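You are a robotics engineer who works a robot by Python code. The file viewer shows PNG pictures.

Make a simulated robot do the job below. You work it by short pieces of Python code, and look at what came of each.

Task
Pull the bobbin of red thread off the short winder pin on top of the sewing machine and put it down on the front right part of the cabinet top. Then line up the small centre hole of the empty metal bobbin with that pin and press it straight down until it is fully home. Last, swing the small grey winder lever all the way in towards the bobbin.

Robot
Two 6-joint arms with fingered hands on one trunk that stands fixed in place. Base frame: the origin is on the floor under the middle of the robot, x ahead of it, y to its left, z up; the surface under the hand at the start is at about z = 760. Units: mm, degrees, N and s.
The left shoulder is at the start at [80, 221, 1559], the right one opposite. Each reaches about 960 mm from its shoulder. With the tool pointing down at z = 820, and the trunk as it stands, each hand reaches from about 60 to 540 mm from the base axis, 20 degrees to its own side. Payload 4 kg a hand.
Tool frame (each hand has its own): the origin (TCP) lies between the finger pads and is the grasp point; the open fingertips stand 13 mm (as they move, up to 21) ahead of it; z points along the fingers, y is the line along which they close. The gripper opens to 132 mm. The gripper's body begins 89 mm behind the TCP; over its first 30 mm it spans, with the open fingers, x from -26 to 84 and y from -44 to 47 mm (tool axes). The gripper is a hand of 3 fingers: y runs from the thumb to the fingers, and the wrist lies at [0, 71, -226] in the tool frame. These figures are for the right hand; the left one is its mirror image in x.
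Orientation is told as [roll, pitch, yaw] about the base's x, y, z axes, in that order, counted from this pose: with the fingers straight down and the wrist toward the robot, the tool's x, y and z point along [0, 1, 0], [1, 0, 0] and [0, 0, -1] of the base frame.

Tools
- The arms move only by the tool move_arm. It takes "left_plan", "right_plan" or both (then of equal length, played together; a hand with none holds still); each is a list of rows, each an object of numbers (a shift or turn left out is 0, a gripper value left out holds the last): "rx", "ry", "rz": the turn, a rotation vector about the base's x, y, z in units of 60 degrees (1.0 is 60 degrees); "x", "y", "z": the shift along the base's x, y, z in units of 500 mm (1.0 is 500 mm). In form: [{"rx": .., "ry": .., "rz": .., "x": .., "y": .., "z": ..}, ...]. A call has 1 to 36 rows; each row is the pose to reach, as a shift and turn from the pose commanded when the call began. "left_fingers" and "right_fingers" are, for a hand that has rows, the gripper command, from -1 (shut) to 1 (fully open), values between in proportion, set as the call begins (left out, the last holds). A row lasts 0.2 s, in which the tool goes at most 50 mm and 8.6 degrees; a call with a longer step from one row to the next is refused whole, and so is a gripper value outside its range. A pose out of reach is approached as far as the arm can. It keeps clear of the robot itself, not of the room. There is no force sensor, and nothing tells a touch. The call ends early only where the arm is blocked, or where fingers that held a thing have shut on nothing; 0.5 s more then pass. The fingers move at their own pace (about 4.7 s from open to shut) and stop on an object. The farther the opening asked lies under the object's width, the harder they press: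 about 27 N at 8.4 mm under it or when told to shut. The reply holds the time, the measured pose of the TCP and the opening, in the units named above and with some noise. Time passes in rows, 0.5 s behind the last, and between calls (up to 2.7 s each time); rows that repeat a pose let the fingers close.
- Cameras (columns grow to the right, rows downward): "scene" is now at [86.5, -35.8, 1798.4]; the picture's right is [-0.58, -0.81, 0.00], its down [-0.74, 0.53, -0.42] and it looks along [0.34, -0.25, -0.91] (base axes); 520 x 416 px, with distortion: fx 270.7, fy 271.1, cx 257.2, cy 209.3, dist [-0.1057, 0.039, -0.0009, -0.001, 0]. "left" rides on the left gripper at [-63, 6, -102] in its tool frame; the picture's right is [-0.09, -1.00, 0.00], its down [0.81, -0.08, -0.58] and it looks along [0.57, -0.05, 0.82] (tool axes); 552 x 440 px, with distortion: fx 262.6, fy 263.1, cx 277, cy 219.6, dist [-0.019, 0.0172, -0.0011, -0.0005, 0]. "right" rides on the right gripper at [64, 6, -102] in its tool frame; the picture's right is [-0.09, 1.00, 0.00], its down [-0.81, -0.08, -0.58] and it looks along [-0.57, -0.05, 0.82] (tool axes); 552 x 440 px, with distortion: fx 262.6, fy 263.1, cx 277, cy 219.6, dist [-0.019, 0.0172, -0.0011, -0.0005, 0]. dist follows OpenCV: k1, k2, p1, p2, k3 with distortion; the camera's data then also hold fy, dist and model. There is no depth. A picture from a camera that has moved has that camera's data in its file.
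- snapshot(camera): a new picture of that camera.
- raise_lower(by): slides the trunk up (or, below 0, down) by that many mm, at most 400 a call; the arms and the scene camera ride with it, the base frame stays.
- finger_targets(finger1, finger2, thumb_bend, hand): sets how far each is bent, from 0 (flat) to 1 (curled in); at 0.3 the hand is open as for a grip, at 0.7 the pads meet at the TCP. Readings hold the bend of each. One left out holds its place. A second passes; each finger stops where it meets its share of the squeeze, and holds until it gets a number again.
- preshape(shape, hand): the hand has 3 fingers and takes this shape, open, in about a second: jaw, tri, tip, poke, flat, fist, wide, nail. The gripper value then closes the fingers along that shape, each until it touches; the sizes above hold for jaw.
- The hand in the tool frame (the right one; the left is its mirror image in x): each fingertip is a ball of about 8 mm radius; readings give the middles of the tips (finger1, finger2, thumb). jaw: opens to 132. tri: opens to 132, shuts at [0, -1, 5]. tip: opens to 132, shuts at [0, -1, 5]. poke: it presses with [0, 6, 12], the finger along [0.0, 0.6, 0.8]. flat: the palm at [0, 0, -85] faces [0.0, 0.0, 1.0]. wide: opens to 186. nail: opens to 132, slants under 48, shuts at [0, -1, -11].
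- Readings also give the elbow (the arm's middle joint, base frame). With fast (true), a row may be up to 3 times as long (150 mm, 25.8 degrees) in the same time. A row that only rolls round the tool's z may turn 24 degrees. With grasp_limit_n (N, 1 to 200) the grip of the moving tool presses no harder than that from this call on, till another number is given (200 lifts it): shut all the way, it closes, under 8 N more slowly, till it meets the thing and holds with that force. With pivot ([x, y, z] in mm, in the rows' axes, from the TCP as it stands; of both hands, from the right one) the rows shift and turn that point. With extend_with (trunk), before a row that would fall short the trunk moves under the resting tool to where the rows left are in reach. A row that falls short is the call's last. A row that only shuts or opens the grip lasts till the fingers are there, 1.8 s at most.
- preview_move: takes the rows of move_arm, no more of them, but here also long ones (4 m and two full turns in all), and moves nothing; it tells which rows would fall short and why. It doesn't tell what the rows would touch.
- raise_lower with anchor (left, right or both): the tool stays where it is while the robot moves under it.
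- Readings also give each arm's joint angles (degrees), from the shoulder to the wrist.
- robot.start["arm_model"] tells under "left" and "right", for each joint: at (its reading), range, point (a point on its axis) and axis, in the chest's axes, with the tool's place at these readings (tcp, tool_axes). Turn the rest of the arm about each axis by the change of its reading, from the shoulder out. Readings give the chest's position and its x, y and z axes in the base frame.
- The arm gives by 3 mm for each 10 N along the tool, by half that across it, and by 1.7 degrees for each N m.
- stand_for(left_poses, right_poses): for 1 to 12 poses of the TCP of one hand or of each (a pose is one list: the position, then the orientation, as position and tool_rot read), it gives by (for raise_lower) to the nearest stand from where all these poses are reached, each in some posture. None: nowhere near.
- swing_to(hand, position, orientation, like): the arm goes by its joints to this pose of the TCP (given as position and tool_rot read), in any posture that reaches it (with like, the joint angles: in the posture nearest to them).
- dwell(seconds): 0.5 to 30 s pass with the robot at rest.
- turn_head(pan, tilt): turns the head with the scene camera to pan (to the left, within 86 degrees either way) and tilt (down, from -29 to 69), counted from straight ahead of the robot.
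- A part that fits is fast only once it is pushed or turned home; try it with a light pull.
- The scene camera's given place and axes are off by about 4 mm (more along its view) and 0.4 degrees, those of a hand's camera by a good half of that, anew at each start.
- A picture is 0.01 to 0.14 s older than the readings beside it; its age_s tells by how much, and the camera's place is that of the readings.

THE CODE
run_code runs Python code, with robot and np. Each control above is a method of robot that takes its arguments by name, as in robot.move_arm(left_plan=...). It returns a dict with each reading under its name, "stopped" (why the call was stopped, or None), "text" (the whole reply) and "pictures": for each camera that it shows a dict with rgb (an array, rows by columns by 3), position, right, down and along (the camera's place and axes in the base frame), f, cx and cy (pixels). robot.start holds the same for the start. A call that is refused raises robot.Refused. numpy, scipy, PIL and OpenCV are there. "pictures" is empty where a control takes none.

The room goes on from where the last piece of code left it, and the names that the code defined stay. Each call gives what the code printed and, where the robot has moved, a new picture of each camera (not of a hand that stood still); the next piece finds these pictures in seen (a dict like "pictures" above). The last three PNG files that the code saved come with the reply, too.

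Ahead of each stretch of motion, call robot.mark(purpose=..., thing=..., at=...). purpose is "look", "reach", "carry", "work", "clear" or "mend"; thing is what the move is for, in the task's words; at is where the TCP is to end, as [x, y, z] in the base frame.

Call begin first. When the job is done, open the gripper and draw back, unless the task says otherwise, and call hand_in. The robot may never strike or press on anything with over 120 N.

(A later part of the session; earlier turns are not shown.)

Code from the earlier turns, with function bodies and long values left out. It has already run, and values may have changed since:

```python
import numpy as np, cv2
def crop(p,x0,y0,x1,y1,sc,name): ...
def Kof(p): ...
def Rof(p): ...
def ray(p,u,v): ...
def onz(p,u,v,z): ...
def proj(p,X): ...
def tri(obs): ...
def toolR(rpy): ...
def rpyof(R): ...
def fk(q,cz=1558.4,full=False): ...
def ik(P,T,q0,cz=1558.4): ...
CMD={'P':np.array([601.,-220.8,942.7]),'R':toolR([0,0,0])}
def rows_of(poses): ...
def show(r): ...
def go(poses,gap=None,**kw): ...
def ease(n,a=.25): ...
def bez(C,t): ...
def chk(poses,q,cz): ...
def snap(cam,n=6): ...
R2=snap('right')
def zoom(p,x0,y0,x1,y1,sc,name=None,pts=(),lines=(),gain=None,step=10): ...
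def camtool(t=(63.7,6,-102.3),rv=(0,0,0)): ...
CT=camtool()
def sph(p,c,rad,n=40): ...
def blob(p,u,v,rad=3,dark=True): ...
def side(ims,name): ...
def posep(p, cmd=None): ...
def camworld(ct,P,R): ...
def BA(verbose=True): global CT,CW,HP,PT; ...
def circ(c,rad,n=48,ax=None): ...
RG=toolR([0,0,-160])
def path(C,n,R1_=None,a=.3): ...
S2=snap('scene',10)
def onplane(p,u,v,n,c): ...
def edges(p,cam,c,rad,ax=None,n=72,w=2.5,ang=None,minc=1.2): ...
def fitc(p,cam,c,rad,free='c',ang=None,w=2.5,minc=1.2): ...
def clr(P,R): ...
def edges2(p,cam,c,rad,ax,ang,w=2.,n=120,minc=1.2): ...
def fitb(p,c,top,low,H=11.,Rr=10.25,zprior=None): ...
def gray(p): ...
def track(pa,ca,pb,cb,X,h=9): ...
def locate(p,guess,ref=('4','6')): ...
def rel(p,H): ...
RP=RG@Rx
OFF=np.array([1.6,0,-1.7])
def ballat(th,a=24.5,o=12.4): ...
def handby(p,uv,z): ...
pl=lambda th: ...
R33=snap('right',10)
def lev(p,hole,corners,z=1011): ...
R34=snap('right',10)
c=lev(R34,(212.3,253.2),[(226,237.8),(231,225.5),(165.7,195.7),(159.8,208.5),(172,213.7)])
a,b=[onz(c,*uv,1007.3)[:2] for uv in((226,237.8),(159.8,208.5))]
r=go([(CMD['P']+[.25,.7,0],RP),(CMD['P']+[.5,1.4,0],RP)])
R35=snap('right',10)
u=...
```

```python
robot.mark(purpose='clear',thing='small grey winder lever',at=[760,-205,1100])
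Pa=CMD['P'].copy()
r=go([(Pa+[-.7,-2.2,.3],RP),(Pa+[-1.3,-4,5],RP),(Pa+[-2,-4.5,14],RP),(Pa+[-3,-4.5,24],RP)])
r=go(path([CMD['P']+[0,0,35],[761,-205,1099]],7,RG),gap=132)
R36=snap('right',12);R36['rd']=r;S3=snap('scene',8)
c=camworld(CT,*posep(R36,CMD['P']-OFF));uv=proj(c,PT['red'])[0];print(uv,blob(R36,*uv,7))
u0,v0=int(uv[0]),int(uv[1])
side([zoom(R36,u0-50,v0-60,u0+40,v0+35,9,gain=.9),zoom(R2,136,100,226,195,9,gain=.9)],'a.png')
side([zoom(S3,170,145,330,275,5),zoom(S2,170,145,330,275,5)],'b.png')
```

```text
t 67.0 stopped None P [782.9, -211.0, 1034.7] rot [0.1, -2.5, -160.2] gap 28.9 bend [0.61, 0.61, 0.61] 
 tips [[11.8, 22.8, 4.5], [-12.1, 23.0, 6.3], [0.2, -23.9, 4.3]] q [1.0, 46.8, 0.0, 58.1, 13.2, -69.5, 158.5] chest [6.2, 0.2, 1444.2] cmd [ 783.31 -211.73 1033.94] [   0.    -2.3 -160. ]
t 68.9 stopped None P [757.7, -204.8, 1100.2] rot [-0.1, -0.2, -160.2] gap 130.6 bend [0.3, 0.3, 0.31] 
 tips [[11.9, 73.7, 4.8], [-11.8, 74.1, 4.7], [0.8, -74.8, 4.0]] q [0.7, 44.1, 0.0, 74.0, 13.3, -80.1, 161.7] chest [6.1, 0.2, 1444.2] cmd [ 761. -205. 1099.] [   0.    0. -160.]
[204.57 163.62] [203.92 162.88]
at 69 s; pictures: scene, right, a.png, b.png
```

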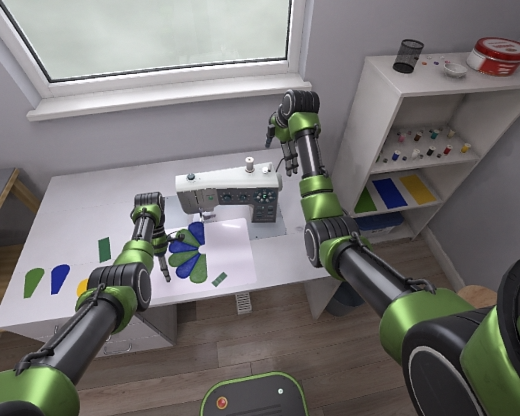

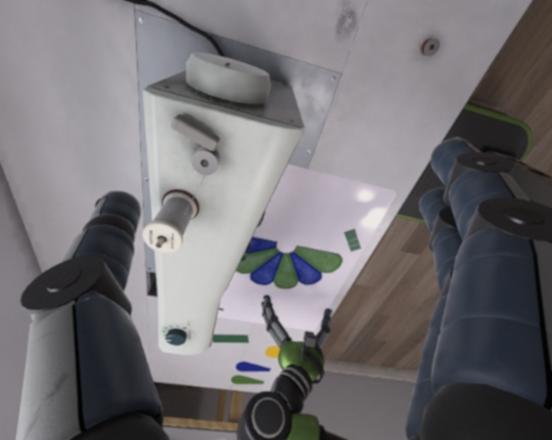

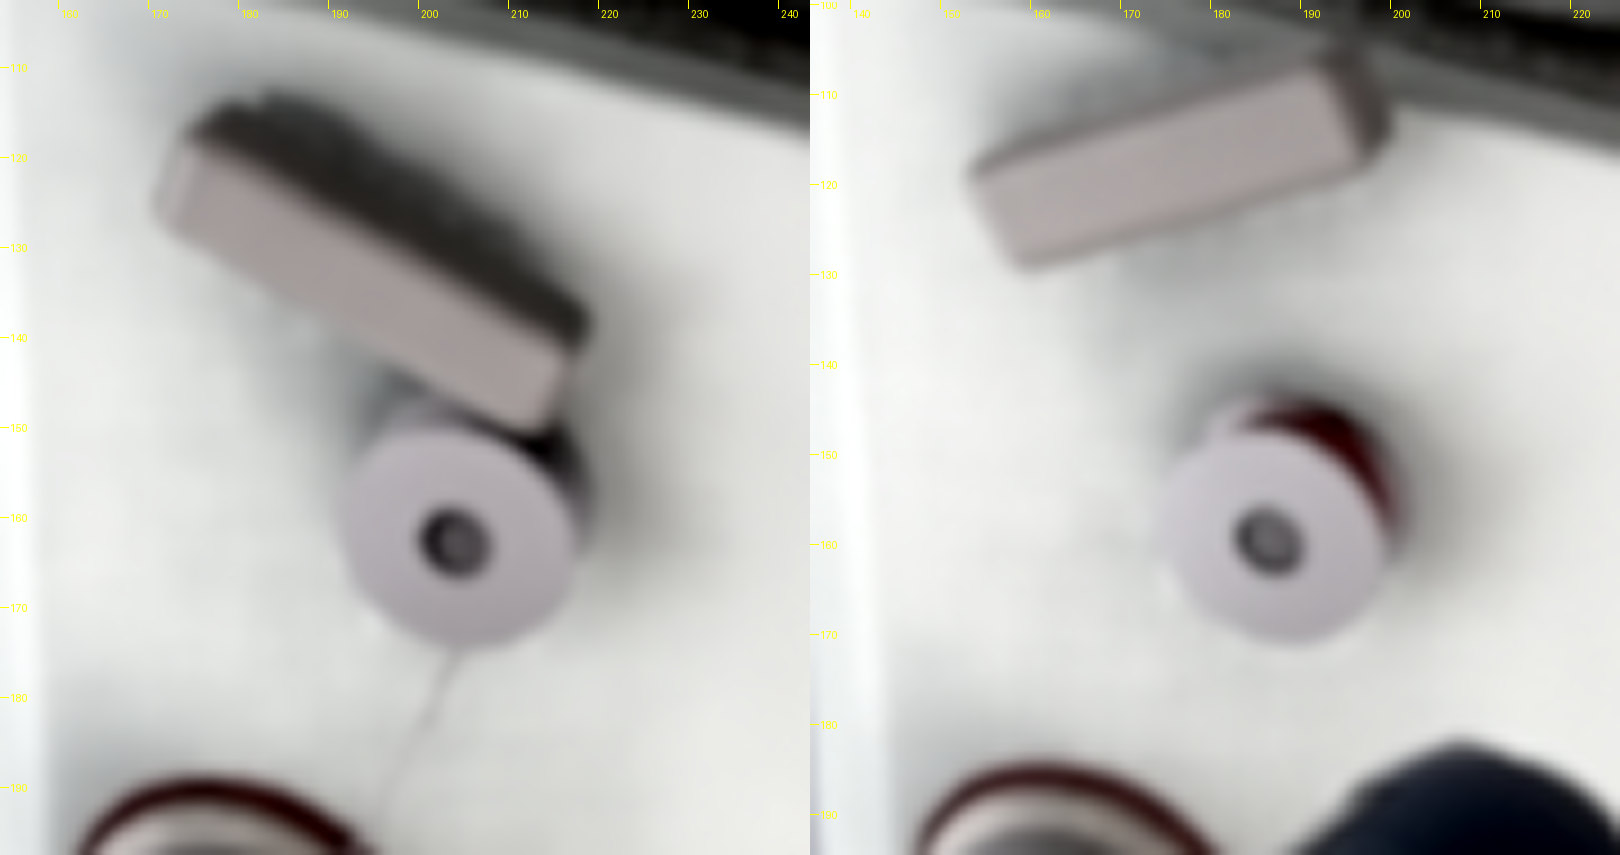

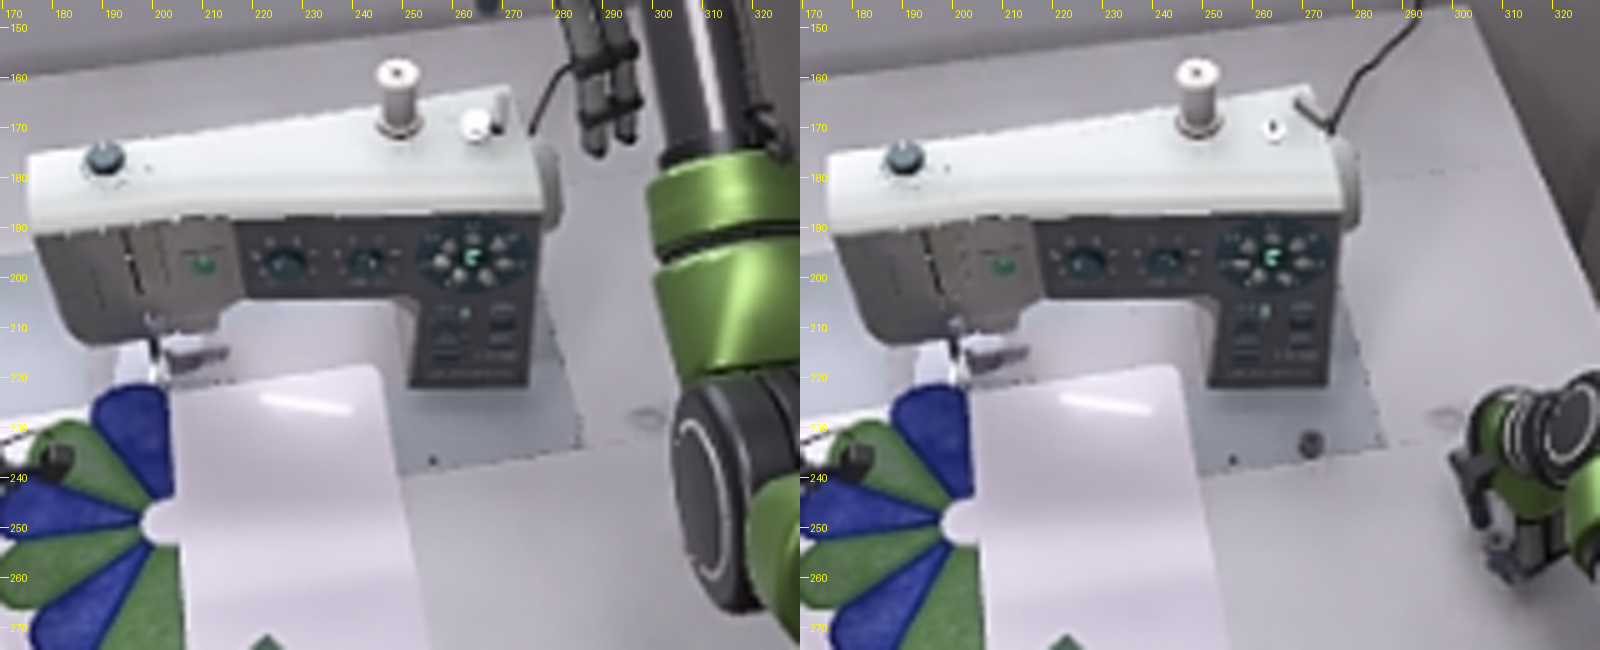

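```python
a,b=[onz(c,*uv,1007.3)[:2] for uv in((212.3,151.5),(170.3,127.5))];u=b-a;print('lever angle',np.degrees(np.arctan2(u[1],u[0])))
print('red bobbin',onz(c,431.5,46,773),'metal bobbin',onz(c,204.1,162.8,PT['red'][2]),'pin',PT['red'])
```

```text
lever angle -18.59524744458945
red bobbin [ 564.2  -302.02  773.  ] metal bobbin [ 808.33 -169.71 1009.42] pin [ 807.91 -169.12 1009.42]
at 69 s; pictures: none, as the robot has not moved
```

Request:
hand_in()

```text
Handed in.
```

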